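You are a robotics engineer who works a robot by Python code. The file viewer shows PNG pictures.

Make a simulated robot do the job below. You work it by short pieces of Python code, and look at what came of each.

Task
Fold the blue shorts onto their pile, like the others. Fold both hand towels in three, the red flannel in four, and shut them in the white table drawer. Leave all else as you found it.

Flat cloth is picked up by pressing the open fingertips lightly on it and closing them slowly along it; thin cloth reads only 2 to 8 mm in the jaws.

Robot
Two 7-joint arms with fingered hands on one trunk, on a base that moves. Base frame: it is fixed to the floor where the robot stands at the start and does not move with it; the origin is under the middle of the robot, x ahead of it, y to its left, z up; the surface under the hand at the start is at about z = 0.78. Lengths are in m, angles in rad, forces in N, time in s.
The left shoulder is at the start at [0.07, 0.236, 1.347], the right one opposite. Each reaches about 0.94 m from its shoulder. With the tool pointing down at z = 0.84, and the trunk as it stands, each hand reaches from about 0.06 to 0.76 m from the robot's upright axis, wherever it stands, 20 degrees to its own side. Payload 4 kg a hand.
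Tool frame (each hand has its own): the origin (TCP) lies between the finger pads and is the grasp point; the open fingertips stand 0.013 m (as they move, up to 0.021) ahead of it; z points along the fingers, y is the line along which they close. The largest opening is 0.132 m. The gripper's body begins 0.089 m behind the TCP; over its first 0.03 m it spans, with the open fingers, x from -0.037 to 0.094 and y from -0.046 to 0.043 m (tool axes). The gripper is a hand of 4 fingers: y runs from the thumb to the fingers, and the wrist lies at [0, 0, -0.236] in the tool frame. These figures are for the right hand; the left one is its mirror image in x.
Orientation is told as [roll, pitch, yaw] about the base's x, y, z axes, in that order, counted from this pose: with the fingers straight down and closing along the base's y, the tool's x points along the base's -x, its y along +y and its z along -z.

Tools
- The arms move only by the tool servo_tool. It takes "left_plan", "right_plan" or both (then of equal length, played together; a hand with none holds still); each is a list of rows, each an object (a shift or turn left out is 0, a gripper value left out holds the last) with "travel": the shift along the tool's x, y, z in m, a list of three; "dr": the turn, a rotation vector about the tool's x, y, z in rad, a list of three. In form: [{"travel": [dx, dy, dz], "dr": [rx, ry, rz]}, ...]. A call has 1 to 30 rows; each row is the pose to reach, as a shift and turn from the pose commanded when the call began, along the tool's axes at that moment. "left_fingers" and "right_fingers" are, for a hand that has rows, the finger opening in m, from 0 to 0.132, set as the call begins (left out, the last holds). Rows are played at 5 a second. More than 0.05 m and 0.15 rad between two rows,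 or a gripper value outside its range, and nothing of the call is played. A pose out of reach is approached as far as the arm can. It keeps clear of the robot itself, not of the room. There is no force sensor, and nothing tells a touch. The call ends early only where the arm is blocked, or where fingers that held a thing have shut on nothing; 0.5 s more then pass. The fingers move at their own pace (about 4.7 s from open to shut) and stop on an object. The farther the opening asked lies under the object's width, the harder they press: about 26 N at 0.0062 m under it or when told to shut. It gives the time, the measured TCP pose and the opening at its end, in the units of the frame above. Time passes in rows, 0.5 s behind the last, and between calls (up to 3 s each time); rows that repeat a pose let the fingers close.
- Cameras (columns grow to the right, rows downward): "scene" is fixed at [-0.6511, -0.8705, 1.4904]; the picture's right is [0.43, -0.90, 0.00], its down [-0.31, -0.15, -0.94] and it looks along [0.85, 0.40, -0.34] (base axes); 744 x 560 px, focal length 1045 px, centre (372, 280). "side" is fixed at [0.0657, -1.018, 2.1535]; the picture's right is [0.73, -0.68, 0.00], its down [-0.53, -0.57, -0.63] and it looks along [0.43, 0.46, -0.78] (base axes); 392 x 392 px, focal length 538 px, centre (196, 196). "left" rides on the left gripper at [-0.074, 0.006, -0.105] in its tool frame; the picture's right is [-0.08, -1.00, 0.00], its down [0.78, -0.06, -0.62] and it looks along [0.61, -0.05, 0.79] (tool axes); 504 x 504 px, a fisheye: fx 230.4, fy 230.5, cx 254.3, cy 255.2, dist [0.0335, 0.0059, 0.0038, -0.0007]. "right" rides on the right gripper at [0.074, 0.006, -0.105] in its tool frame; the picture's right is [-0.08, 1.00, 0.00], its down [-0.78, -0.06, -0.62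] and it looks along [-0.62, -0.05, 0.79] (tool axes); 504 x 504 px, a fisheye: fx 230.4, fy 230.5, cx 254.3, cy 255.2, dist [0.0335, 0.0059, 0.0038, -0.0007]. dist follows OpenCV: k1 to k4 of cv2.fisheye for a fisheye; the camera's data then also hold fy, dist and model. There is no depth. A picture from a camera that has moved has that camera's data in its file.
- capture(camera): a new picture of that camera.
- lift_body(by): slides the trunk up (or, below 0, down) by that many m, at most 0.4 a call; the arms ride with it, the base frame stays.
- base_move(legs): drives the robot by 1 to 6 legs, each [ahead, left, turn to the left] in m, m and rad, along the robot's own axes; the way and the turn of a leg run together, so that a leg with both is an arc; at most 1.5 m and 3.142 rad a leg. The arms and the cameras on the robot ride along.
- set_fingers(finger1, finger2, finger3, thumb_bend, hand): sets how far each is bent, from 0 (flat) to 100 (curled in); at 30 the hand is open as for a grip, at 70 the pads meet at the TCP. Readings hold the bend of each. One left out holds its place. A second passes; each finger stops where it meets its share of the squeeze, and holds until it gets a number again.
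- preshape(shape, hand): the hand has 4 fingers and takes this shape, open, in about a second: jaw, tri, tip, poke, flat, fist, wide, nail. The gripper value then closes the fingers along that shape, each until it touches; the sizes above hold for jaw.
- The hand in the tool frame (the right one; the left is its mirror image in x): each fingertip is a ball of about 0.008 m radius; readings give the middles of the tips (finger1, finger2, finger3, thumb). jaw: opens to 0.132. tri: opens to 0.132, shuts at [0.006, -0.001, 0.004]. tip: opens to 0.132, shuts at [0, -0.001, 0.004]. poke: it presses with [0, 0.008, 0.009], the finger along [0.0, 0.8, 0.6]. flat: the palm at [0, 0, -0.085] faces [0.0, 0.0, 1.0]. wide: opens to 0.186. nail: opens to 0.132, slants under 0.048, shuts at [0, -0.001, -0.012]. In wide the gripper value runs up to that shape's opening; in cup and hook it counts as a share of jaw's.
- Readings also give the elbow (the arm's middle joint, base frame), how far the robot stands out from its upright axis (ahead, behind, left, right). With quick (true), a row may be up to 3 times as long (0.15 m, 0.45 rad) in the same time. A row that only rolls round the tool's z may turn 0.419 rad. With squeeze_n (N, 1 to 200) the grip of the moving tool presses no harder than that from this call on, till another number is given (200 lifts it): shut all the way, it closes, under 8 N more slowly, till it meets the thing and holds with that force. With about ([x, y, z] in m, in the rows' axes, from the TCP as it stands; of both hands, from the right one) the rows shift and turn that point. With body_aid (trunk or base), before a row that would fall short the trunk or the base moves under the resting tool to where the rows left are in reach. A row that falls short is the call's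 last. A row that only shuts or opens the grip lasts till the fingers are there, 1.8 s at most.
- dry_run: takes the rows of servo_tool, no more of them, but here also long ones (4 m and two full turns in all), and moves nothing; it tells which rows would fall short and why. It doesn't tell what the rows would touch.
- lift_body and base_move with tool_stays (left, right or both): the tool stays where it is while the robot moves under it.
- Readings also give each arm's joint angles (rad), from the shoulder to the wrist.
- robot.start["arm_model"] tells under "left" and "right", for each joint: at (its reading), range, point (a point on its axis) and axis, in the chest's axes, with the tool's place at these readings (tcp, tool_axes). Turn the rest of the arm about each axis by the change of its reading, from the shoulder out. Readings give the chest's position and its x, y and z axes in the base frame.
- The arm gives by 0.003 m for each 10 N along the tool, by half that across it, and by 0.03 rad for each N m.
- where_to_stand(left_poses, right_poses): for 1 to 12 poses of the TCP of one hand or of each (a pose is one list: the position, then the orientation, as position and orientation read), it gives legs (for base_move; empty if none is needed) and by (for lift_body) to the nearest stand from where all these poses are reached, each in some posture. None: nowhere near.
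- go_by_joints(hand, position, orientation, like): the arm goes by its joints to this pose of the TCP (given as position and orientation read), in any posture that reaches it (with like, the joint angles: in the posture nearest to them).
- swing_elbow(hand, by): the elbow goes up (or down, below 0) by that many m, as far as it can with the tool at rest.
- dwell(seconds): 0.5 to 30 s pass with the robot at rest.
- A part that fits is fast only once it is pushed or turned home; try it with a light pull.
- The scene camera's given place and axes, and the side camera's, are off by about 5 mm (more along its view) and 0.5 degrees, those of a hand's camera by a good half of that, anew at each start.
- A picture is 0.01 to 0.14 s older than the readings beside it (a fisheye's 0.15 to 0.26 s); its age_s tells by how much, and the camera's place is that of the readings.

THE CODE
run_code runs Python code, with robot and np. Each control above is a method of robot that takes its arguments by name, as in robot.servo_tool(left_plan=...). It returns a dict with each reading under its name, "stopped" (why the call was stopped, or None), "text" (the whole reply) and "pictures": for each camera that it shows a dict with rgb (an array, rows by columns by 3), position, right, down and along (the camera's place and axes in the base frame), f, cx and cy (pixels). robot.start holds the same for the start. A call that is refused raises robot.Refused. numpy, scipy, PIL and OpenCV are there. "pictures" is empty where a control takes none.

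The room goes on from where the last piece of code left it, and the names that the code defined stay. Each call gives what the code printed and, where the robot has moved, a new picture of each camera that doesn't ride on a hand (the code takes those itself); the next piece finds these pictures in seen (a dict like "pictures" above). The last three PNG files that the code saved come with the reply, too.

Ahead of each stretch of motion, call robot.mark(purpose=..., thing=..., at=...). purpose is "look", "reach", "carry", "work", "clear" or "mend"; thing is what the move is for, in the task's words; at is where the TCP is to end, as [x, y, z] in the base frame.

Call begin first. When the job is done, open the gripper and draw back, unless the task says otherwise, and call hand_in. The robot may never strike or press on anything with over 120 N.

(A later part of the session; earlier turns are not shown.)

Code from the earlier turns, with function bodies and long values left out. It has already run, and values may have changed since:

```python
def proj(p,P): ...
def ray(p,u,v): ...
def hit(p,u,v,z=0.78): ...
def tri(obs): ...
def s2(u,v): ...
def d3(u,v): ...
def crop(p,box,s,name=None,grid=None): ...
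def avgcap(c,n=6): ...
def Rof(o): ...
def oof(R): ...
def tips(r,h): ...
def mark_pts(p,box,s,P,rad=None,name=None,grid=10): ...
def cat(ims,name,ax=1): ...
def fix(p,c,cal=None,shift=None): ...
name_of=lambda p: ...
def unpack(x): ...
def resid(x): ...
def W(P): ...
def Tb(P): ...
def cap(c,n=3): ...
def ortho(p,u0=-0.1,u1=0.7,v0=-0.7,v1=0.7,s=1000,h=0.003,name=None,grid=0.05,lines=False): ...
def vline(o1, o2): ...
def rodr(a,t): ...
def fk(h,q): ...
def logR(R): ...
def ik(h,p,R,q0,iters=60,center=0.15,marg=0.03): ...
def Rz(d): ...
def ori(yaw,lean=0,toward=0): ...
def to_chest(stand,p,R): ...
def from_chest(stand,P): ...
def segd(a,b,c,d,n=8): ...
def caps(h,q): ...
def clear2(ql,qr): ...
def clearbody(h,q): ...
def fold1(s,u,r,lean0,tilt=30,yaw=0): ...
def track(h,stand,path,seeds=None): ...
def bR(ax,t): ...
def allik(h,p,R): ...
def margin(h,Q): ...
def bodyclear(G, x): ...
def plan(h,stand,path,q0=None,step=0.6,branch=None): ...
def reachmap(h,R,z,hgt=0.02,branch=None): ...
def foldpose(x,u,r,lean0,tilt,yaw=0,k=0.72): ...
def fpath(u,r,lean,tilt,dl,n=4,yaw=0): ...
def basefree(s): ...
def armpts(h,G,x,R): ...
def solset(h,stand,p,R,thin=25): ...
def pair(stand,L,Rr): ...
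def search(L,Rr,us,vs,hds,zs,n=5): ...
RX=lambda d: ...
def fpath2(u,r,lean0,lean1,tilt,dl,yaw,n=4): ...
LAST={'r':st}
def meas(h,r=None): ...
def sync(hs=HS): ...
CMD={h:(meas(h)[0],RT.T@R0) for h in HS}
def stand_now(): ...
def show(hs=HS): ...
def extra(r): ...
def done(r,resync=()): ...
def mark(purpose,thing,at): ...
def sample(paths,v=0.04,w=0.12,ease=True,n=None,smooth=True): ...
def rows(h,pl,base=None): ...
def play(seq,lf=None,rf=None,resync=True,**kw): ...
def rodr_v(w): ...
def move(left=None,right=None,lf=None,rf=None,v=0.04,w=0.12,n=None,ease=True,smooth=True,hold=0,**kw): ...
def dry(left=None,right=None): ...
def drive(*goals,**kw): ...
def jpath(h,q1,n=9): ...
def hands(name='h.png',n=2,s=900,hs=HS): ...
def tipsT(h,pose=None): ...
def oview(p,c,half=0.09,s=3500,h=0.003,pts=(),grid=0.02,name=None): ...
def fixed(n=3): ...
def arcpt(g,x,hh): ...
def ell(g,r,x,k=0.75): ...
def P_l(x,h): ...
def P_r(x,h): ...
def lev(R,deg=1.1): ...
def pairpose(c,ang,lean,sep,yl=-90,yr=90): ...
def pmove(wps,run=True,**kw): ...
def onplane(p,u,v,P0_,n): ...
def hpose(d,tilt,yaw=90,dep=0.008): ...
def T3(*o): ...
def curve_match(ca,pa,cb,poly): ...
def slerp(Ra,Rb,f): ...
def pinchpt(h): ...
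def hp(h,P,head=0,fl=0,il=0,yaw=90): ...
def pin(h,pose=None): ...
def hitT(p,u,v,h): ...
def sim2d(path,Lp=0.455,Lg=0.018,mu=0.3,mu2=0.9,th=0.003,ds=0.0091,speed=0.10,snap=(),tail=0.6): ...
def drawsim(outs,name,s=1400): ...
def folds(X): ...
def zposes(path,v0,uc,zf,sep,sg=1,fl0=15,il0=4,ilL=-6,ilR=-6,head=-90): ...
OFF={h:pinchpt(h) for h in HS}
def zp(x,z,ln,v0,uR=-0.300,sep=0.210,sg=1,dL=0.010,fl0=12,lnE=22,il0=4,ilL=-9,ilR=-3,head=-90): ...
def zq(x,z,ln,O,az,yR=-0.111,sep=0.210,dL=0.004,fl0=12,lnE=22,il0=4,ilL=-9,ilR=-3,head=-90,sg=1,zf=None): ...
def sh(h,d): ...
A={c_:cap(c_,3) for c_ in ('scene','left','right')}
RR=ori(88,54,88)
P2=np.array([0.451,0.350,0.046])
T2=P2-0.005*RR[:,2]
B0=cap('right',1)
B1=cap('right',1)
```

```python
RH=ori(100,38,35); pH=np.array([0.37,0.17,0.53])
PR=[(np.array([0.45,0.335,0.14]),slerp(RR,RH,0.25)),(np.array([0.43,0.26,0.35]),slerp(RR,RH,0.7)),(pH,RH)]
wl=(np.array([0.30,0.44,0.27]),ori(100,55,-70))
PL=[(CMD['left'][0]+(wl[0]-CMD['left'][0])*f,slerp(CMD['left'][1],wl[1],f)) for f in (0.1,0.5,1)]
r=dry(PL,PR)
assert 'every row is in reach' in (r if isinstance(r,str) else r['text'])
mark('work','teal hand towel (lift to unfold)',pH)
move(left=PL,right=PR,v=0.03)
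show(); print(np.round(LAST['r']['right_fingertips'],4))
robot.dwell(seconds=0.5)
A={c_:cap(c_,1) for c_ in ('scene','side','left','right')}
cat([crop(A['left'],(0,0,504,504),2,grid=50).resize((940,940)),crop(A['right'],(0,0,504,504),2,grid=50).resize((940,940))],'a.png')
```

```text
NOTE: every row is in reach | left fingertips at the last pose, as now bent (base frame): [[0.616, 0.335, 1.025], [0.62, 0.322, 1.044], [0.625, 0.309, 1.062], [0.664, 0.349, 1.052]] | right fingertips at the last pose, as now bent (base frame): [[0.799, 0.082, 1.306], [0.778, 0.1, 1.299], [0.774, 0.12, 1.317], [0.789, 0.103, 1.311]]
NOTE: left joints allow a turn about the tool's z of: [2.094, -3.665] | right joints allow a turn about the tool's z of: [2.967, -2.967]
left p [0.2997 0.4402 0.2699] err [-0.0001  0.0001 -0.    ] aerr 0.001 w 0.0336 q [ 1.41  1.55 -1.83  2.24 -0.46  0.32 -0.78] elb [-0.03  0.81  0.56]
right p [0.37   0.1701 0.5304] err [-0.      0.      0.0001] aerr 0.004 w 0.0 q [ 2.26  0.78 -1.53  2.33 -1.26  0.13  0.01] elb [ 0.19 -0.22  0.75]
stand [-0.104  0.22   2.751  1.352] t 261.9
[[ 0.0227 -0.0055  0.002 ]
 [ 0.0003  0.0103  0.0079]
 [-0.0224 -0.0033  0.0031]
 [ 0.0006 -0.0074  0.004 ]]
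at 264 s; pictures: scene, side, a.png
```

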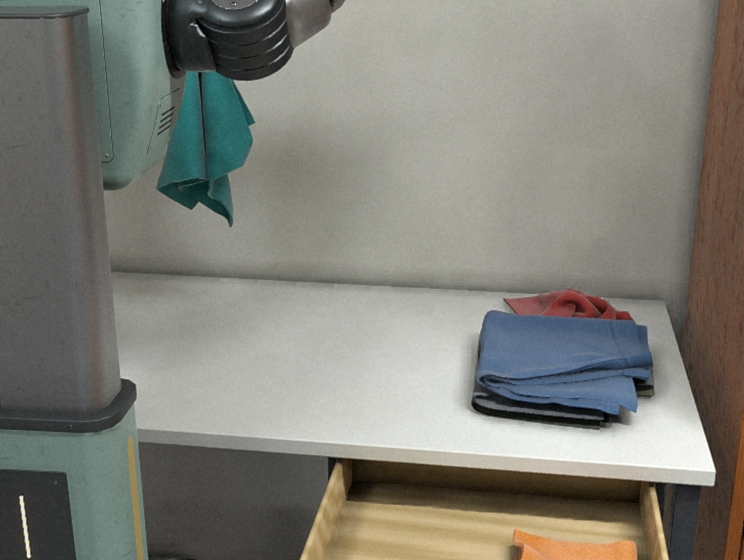

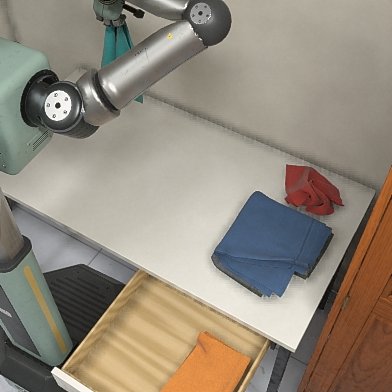

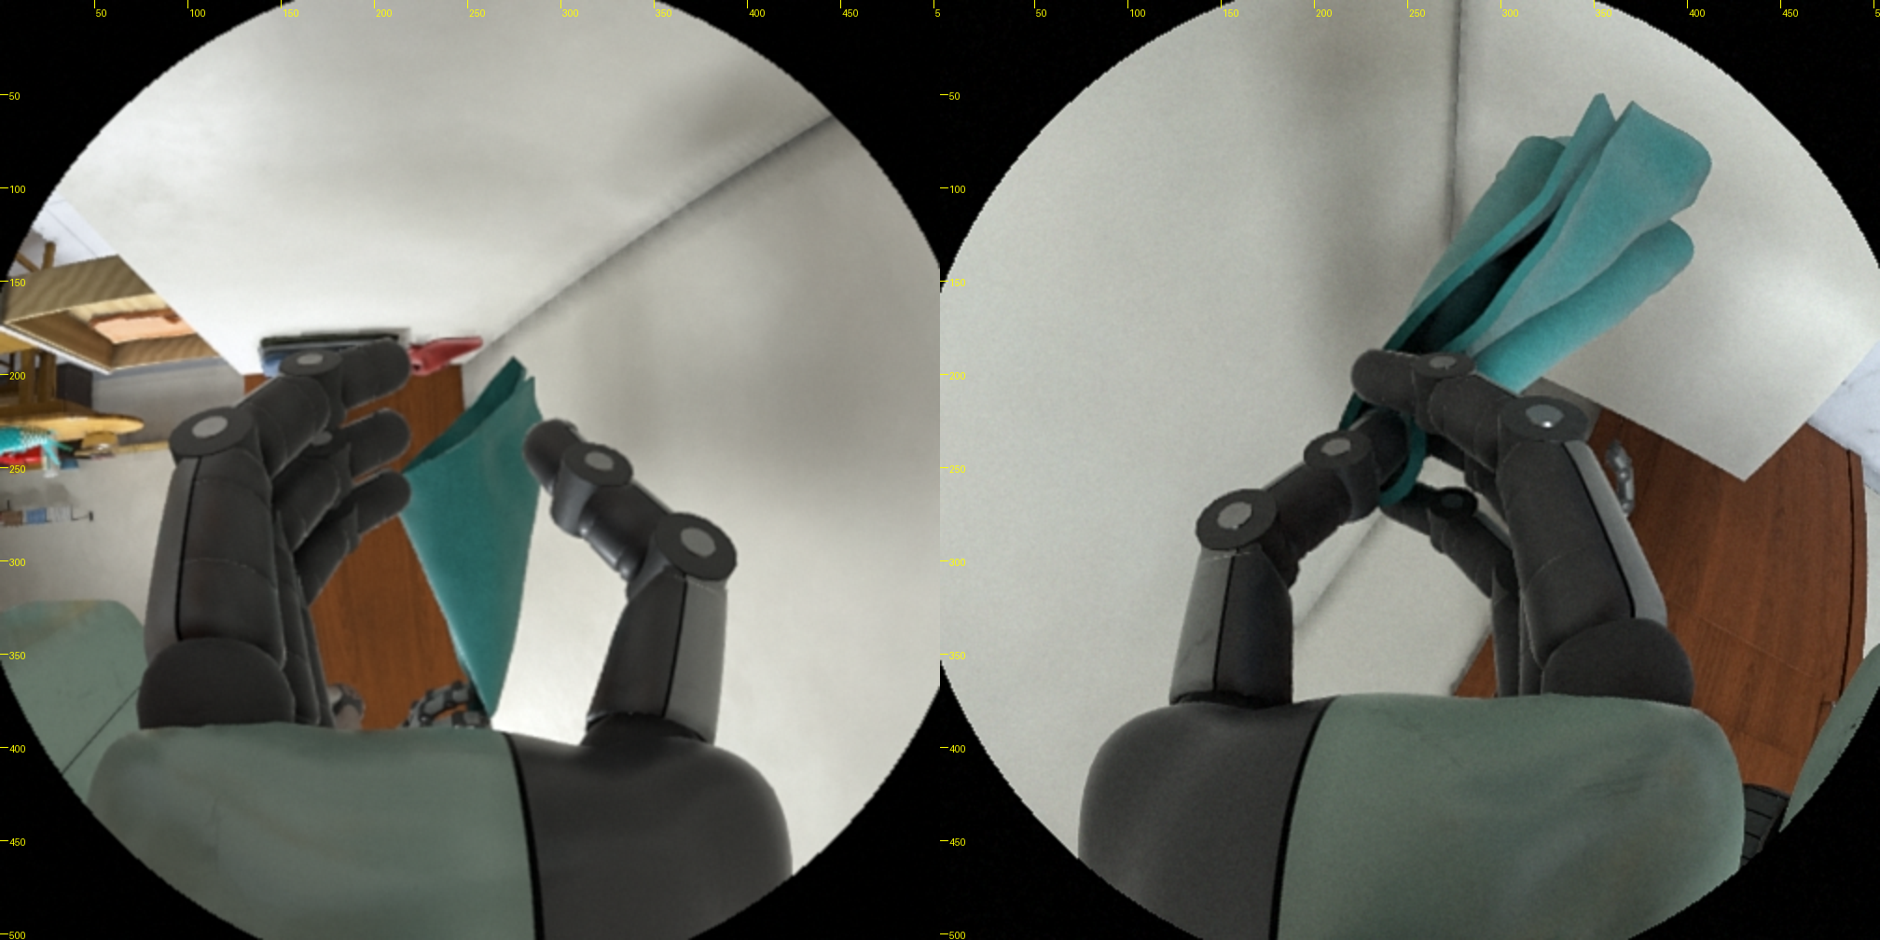

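```python
A={c_:cap(c_,2) for c_ in ('scene','side','left','right')}
cat([crop(A['scene'],(145,60,270,235),6,grid=10),crop(A['left'],(200,175,305,345),6,grid=10),crop(A['side'],(85,0,160,110),6,grid=10)],'a.png')
crop(A['right'],(220,35,425,220),6,'b.png',grid=10)
```

```text
at 266 s; pictures: a.png, b.png
```

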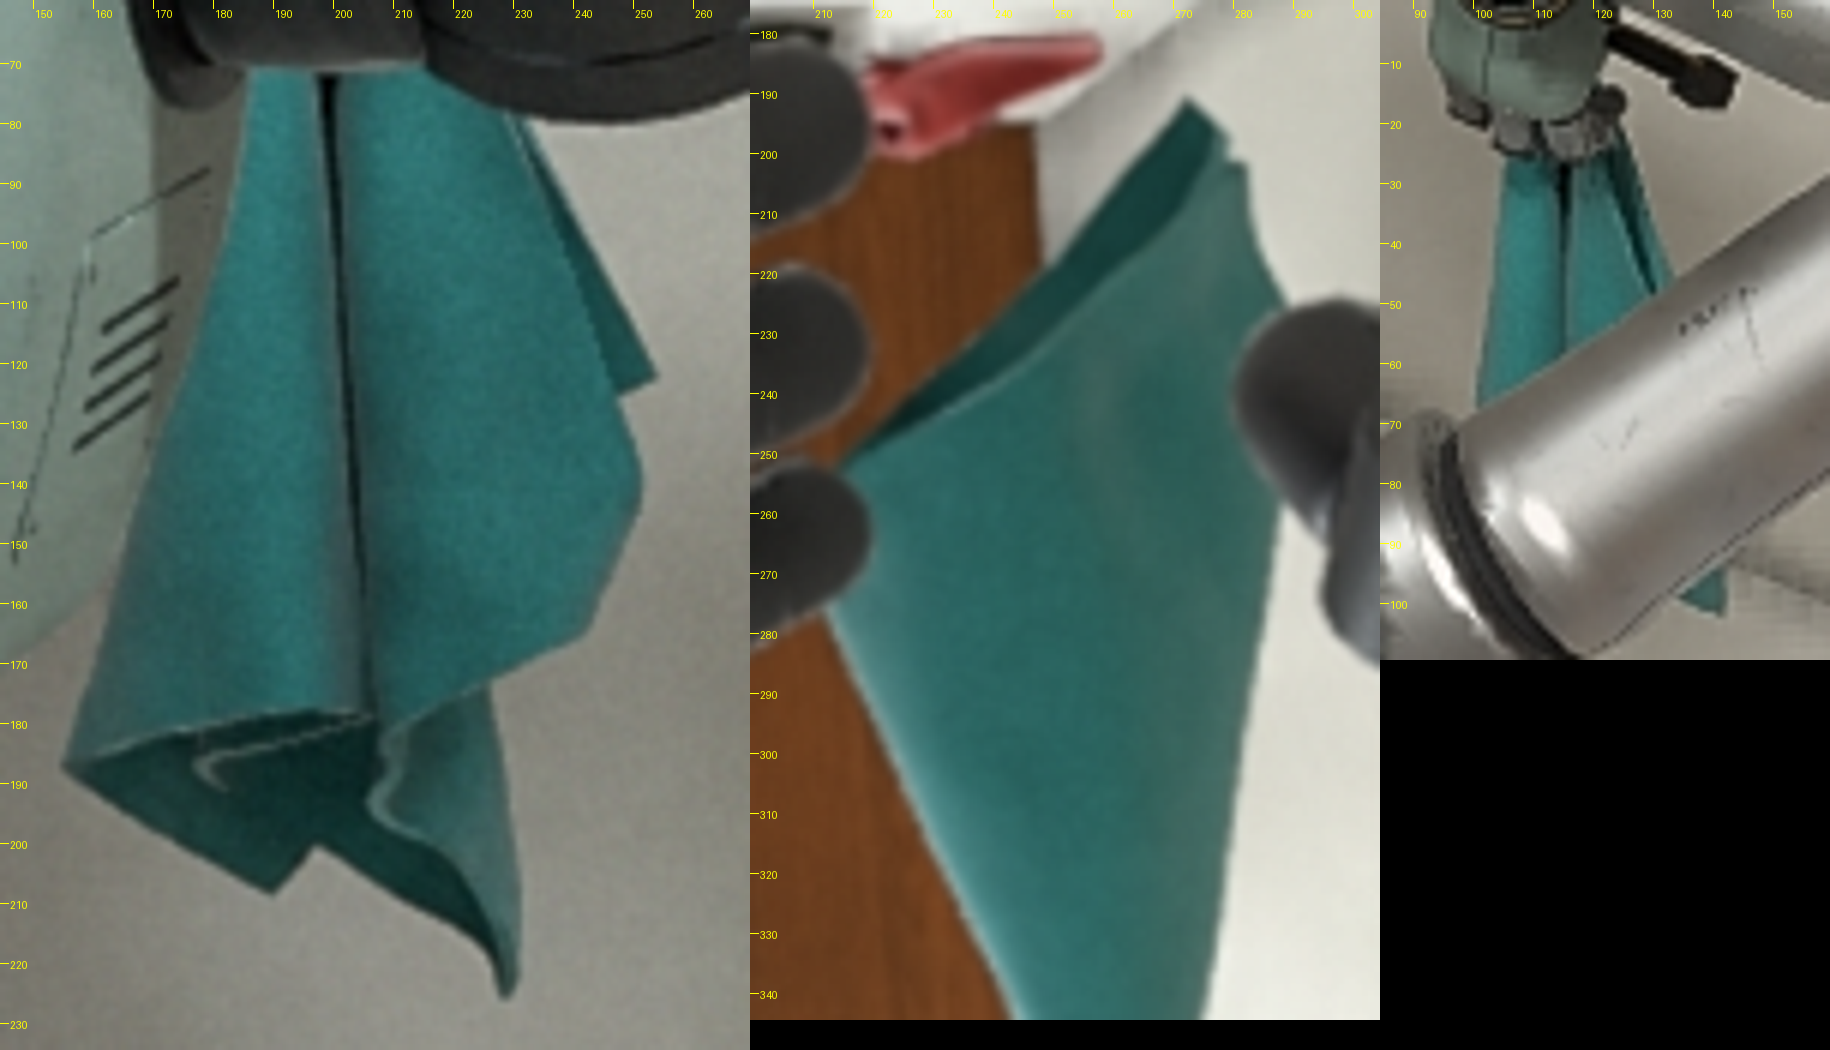

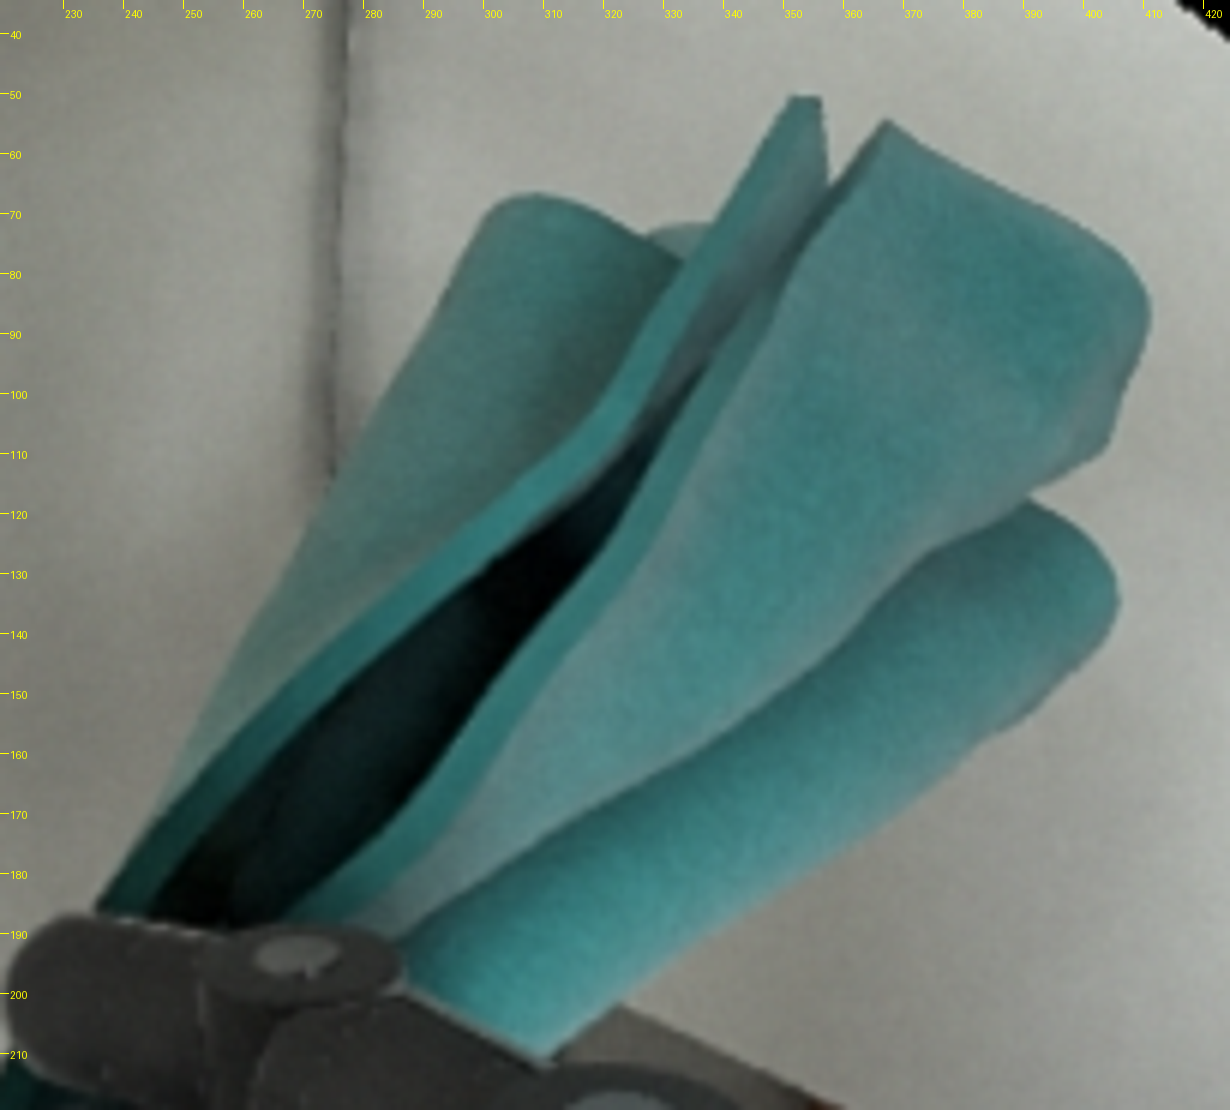

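```python
print('a',T3(('right',353,50),('scene',254,122)))
print('b',T3(('right',367,54),('scene',251,140)),T3(('right',367,54),('scene',242,165)))
print('low1',T3(('scene',229,226),('left',272,191),('side',141,101)),T3(('scene',229,226),('left',272,191)))
print('low2',T3(('scene',190,208),('left',281,202)),T3(('scene',190,208),('left',279,197)))
print('tube',T3(('scene',155,187),('left',208,258)),T3(('scene',155,187),('right',403,145)))
print('edge to low2',curve_match('scene',[(160,190),(170,197),(180,203),(189,208)],'left',[(208,258),(220,248),(245,233),(268,213),(278,200),(281,202)]))
print('edge from low2',curve_match('scene',[(193,204),(197,200)],'left',[(281,202),(283,213),(290,226),(288,260)]))
print('edge to low1',curve_match('scene',[(198,201),(210,210),(222,217),(228,225)],'left',[(218,246),(245,221),(272,191)]))
print('edge to low1 b',curve_match('scene',[(208,193),(215,200),(223,208),(228,220)],'left',[(218,246),(245,221),(272,191),(279,198)]))
print(pin('right'))
```

```text
a (array([0.369, 0.091, 0.372]), array([0.0009, 0.0009]))
b (array([0.361, 0.094, 0.344]), array([0.0012, 0.0012])) (array([0.366, 0.106, 0.3  ]), array([0.0077, 0.0077]))
low1 (array([0.434, 0.161, 0.175]), array([0.0033, 0.0022, 0.0045])) (array([0.431, 0.161, 0.174]), array([0.0013, 0.0013]))
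low2 (array([0.419, 0.226, 0.208]), array([0.0013, 0.0013])) (array([0.417, 0.226, 0.204]), array([0.003, 0.003]))
tube (array([0.294, 0.24 , 0.282]), array([0.0058, 0.0058])) (array([0.288, 0.22 , 0.271]), array([0.0185, 0.0185]))
edge to low2 [[0.35  0.253 0.256 0.   ]
 [0.378 0.247 0.236 0.   ]
 [0.398 0.237 0.22  0.   ]
 [0.412 0.226 0.208 0.   ]]
edge from low2 [[0.422 0.221 0.213 0.   ]
 [0.425 0.215 0.219 0.   ]]
edge to low1 [[0.364 0.193 0.236 0.   ]
 [0.389 0.18  0.213 0.   ]
 [0.41  0.166 0.195 0.   ]
 [0.431 0.162 0.175 0.001]]
edge to low1 b [[0.34  0.167 0.257 0.   ]
 [0.365 0.163 0.238 0.   ]
 [0.389 0.157 0.217 0.   ]
 [0.42  0.159 0.187 0.   ]]
[0.3615 0.1705 0.5205]
at 266 s; pictures: none, as the robot has not moved
```

```python
OFF['right']=pinchpt('right')
Pp=np.array([0.37,0.15,0.53]); R2=Rz(100)@ori(100,34,20); R1=slerp(CMD['right'][1],R2,0.5)
PR=[((pin('right')+Pp)/2-R1@OFF['right'],R1),(Pp-R2@OFF['right'],R2)]
wl=(np.array([0.335,0.315,0.245]),ori(82,64,262))
PL=[(CMD['left'][0]+(wl[0]-CMD['left'][0])*f,slerp(CMD['left'][1],wl[1],f)) for f in (0.3,1)]
r=dry(PL,PR)
assert 'every row is in reach' in (r if isinstance(r,str) else r['text'])
mark('reach','teal hand towel, a corner',(0.32,0.21,0.21))
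move(left=PL,right=PR,w=0.10,lf=0.03)
show(); print(np.round(LAST['r']['right_fingertips'],4))
robot.dwell(seconds=1.0)
A={c_:cap(c_,1) for c_ in ('scene','side','left','right')}
cat([crop(A['left'],(0,0,504,504),2,grid=50).resize((940,940)),crop(A['right'],(0,0,504,504),2,grid=50).resize((940,940))],'a.png')
crop(A['scene'],(130,60,300,250),5,'b.png',grid=10)
```

```text
NOTE: every row is in reach | left fingertips at the last pose, as now bent (base frame): [[0.683, 0.229, 1.003], [0.684, 0.219, 1.023], [0.686, 0.209, 1.044], [0.736, 0.228, 1.024]] | right fingertips at the last pose, as now bent (base frame): [[0.804, 0.097, 1.315], [0.791, 0.074, 1.304], [0.768, 0.068, 1.318], [0.785, 0.085, 1.317]]
NOTE: left joints allow a turn about the tool's z of: [2.443, -4.014] | right joints allow a turn about the tool's z of: [5.236, -1.222]
left p [0.3347 0.3145 0.2456] err [-0.0001 -0.0002  0.0002] aerr 0.002 w 0.031 q [ 1.4   1.   -1.89  1.86 -0.41  0.66 -0.75] elb [0.15 0.75 0.53]
right p [0.3712 0.1475 0.5363] err [ 0.0001 -0.0002  0.0002] aerr 0.003 w 0.0 q [ 2.27  0.68 -1.87  1.7  -1.21  1.03 -2.19] elb [ 0.21 -0.2   0.75]
stand [-0.104  0.22   2.751  1.352] t 270.4
[[ 0.0227 -0.0055  0.002 ]
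 [ 0.001   0.0115  0.0079]
 [-0.0224 -0.0033  0.0031]
 [ 0.     -0.0062  0.0044]]
at 272 s; pictures: scene, side, a.png, b.png
```

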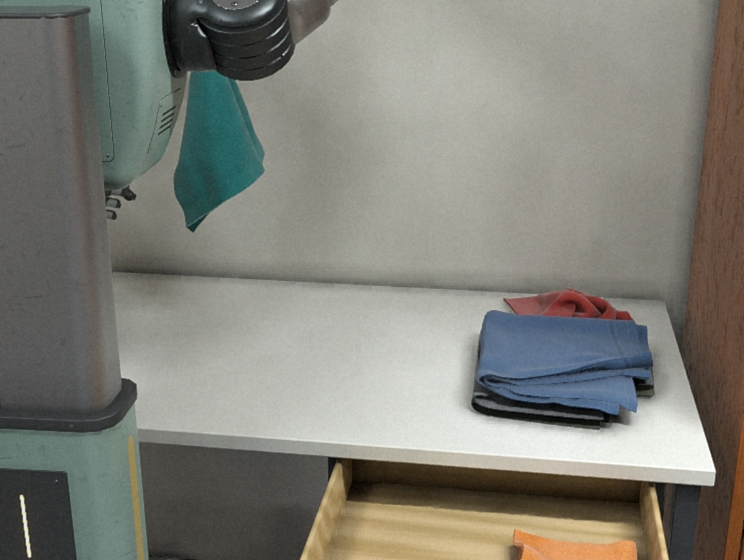

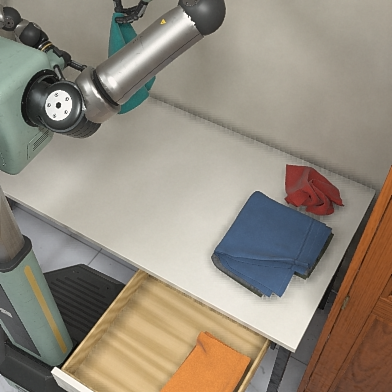

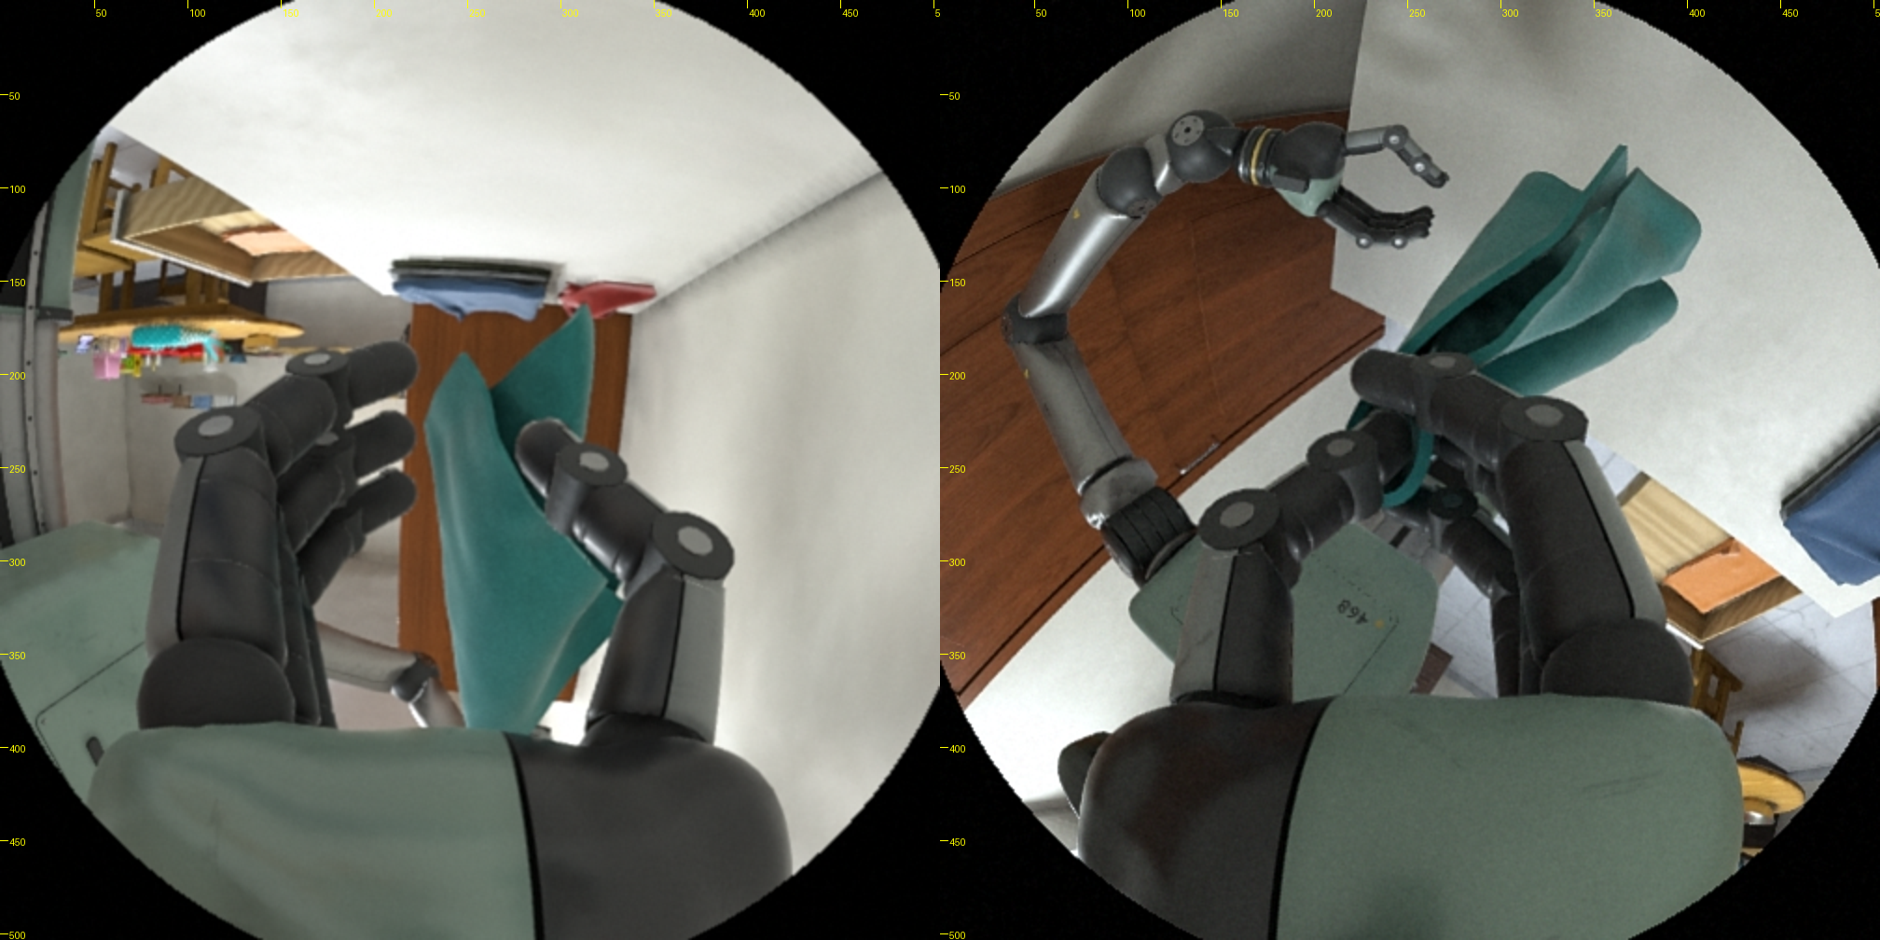

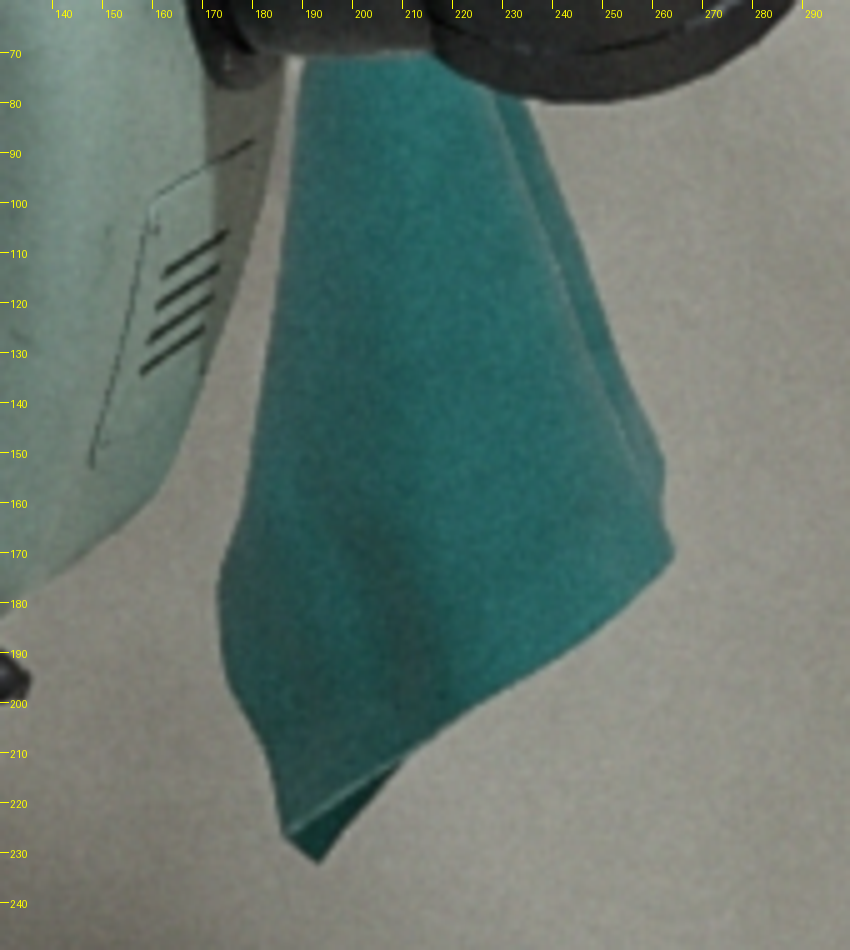

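```python
A={c_:cap(c_,2) for c_ in ('scene','side','left')}
cat([crop(A['left'],(200,150,340,340),7,grid=10),crop(A['scene'],(160,140,280,245),7,grid=10)],'a.png')
crop(A['side'],(95,60,175,125),8,'b.png',grid=10)
```

```text
at 272 s; pictures: a.png, b.png
```

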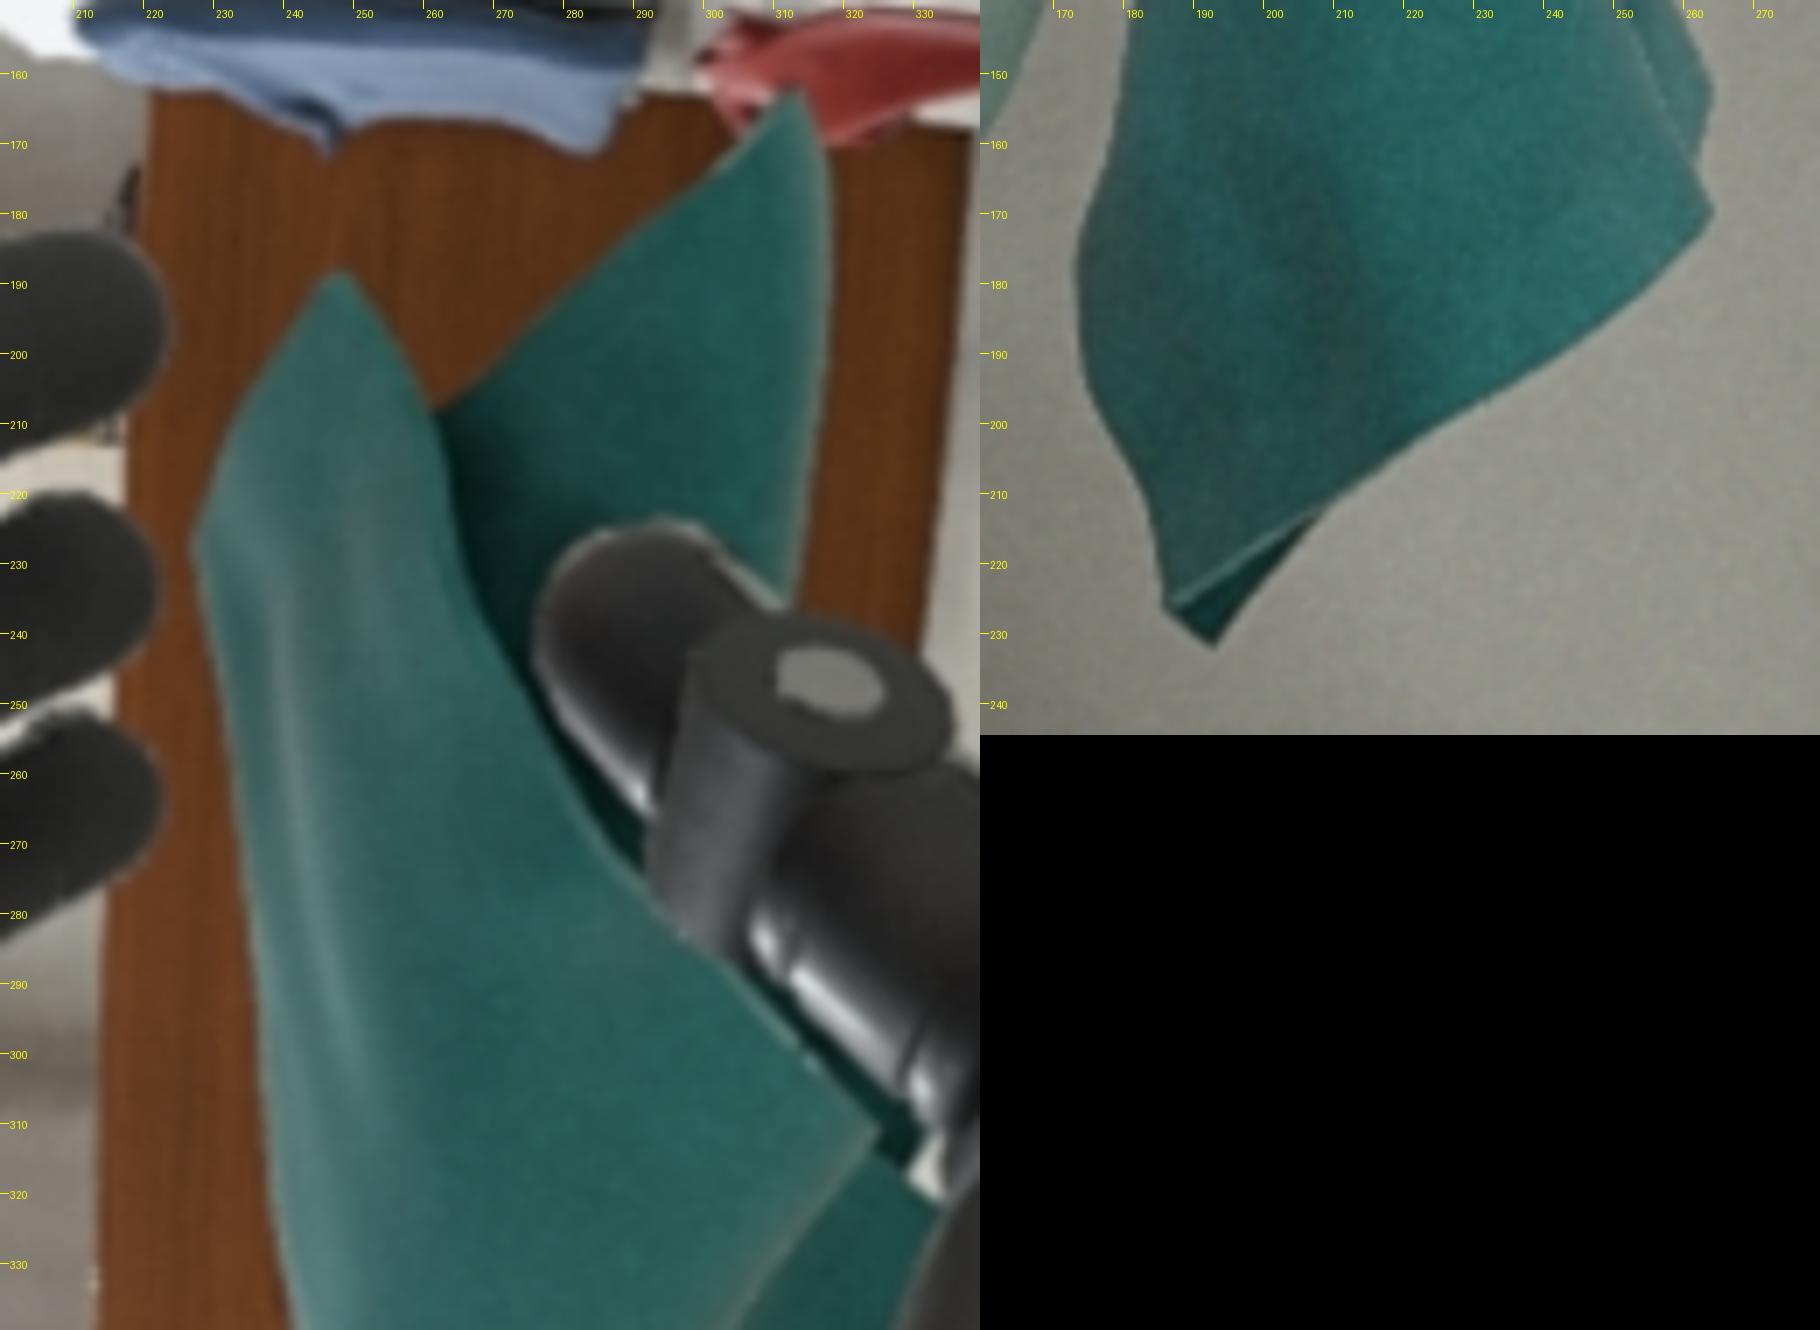

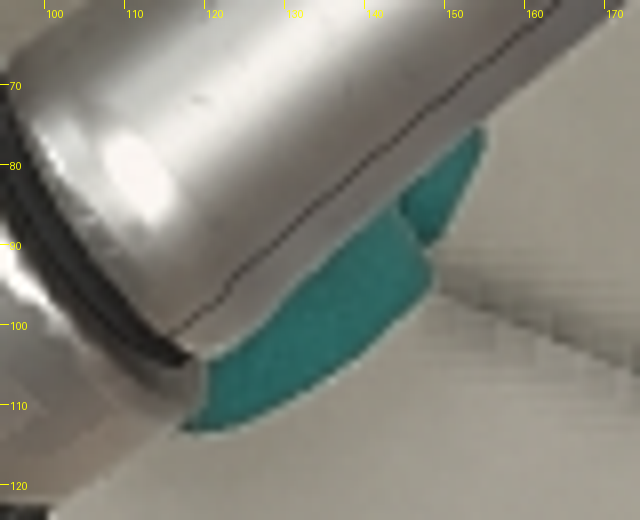

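```python
print('low2',T3(('left',247.5,188),('scene',186,226)),T3(('left',247.5,188),('scene',186,226),('side',117,113)))
print('low1',T3(('left',312,162),('scene',193,232)))
print('long edge',curve_match('left',[(240,199),(233,210),(229,221),(227,228)],'scene',[(186,226),(205,214),(223,202),(245,189),(264,170)]))
print('short edge',curve_match('left',[(254,196),(260,207),(263,219),(266,233),(274,250),(285,270)],'scene',[(186,226),(183,211),(175,195),(173,180),(178,162),(181,140)]))
print('low1 edge',curve_match('left',[(300,175),(285,187),(270,202)],'scene',[(193,232),(207,214),(225,195)]))
print(Tb(A['left']['position']))
```

```text
low2 (array([0.316, 0.199, 0.207]), array([0.0015, 0.0015])) (array([0.319, 0.188, 0.206]), array([0.0051, 0.012 , 0.0147]))
low1 (array([0.379, 0.209, 0.176]), array([0.0013, 0.0013]))
long edge [[0.305 0.179 0.22  0.   ]
 [0.294 0.16  0.233 0.   ]
 [0.285 0.138 0.249 0.   ]
 [0.28  0.122 0.261 0.   ]]
short edge [[0.324 0.205 0.217 0.   ]
 [0.331 0.209 0.227 0.   ]
 [0.336 0.216 0.239 0.   ]
 [0.34  0.224 0.251 0.   ]
 [0.349 0.229 0.266 0.   ]
 [0.361 0.229 0.284 0.   ]]
low1 edge [[0.37  0.197 0.19  0.   ]
 [0.355 0.185 0.203 0.   ]
 [0.339 0.17  0.221 0.   ]]
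[0.3506 0.4405 0.2268]
at 272 s; pictures: none, as the robot has not moved
```

```python
print({k:v for k,v in LAST['r'].items() if 'bend' in k or 'finger' in k and 'tips' not in k})
RL=lev(ori(62,86,242),6); P3=np.array([0.317,0.193,0.230]); T3_=P3-0.005*RL[:,2]
print(RL.round(2))
r=dry(left=[(T3_-0.055*RL[:,2],RL),(T3_,RL)])
assert 'every row is in reach' in (r if isinstance(r,str) else r['text'])
move(left=[(T3_-0.055*RL[:,2],RL)],lf=0.026,v=0.025)
show(['left'])
A={c_:cap(c_,1) for c_ in ('scene','left')}
cat([crop(A['left'],(190,150,340,340),7,grid=10),crop(A['scene'],(140,150,260,255),7,grid=10)],'a.png')
```

```text
{'left_bend': [61.0, 61.0, 61.0, 60.0], 'right_bend': [75.0, 67.0, 75.0, 70.0]}
[[-0.03 -0.83 -0.56]
 [-0.06  0.56 -0.83]
 [ 1.    0.01 -0.07]]
NOTE: every row is in reach | left fingertips at the last pose, as now bent (base frame): [[0.704, 0.114, 0.987], [0.704, 0.113, 1.01], [0.704, 0.111, 1.033], [0.75, 0.1, 1.01]]
NOTE: left joints allow a turn about the tool's z of: [3.665, -4.887]
left p [0.3508 0.2418 0.2346] err [ 0.0001 -0.0002  0.0001] aerr 0.003 w 0.0262 q [ 1.27  0.48 -1.94  1.2  -0.35  1.4  -0.91] elb [0.25 0.61 0.47]
stand [-0.104  0.22   2.751  1.352] t 274.1
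at 274 s; pictures: scene, side, a.png
```

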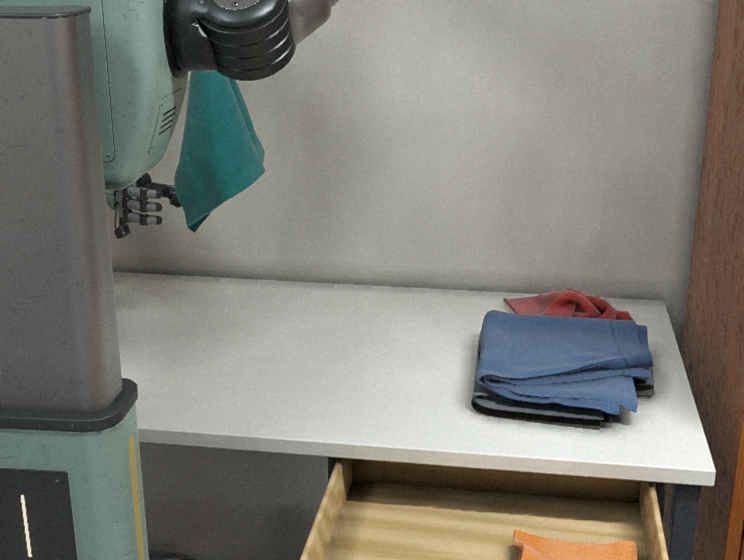

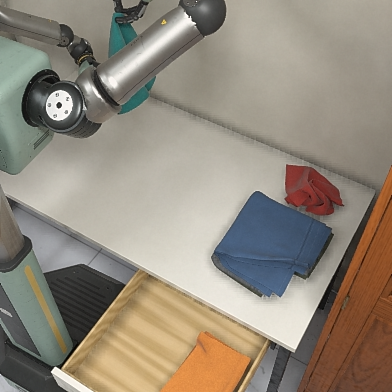

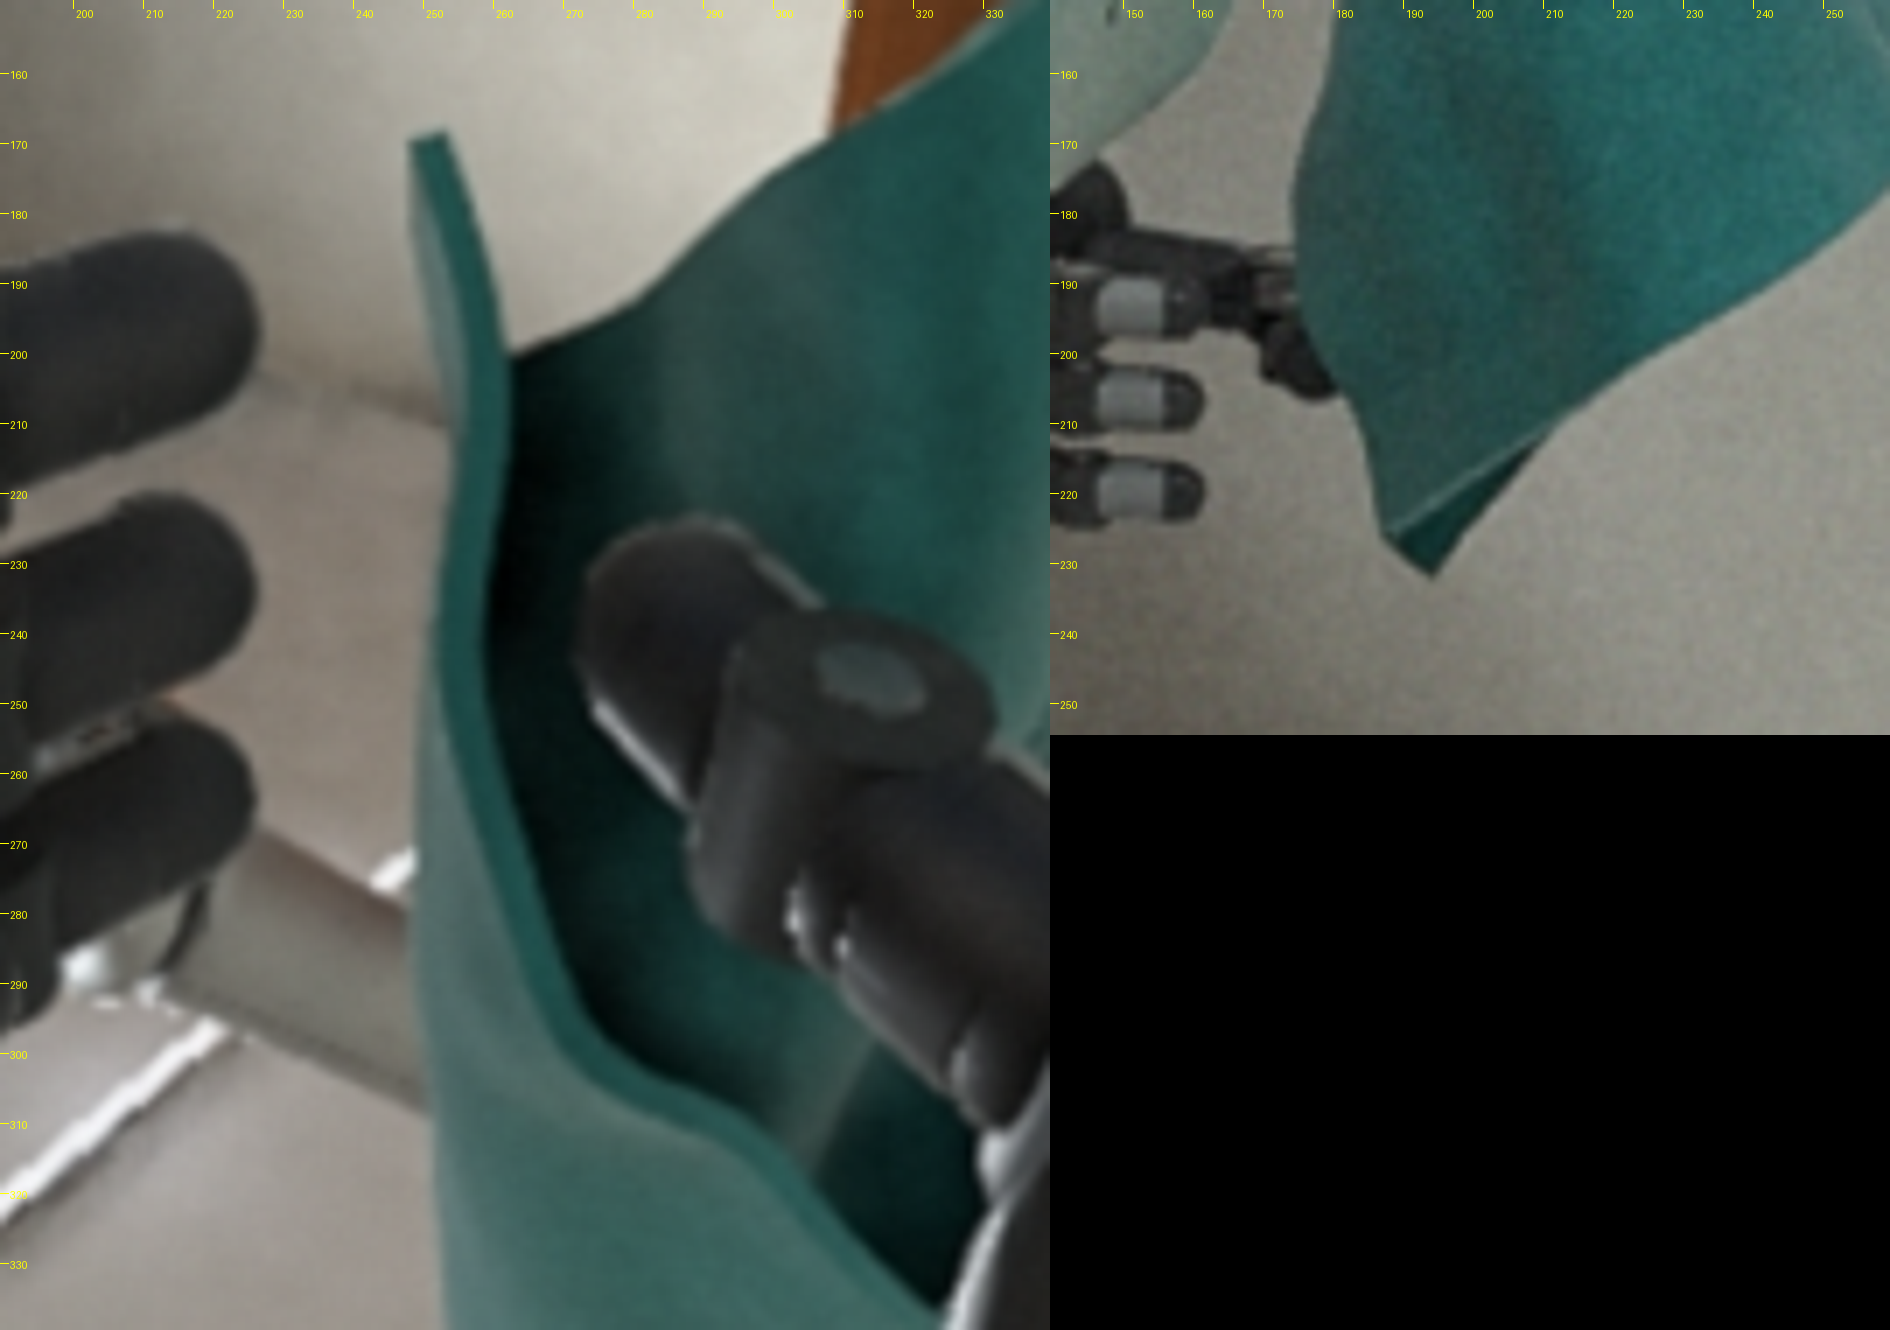

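```python
C,res=T3(('left',251,169),('scene',187.5,226)); print(C,res)
P3=C+0.0175*np.array([-0.42,-0.75,0.5])+0.0175*np.array([0.48,0.41,0.77]); print(P3,proj(A['scene'],W(P3)))
T3_=P3-0.005*RL[:,2]
move(left=[(T3_,RL)],v=0.014)
B0=cap('left',1); S0=cap('scene',1)
cat([crop(B0,(170,150,340,340),6,grid=10),crop(S0,(140,150,260,255),7,grid=10)],'a.png')
print(tipsT('left').round(3), LAST['r']['left_bend'])
```

```text
[0.319 0.198 0.206] [0.0017 0.0017]
[0.3201 0.192  0.2282] [190.4851 212.2337]
NOTE: left joints allow a turn about the tool's z of: [3.491, -4.712]
[[0.303 0.206 0.205]
 [0.303 0.204 0.228]
 [0.302 0.201 0.251]
 [0.34  0.182 0.228]] [62.0, 62.0, 62.0, 62.0]
at 277 s; pictures: scene, side, a.png
```

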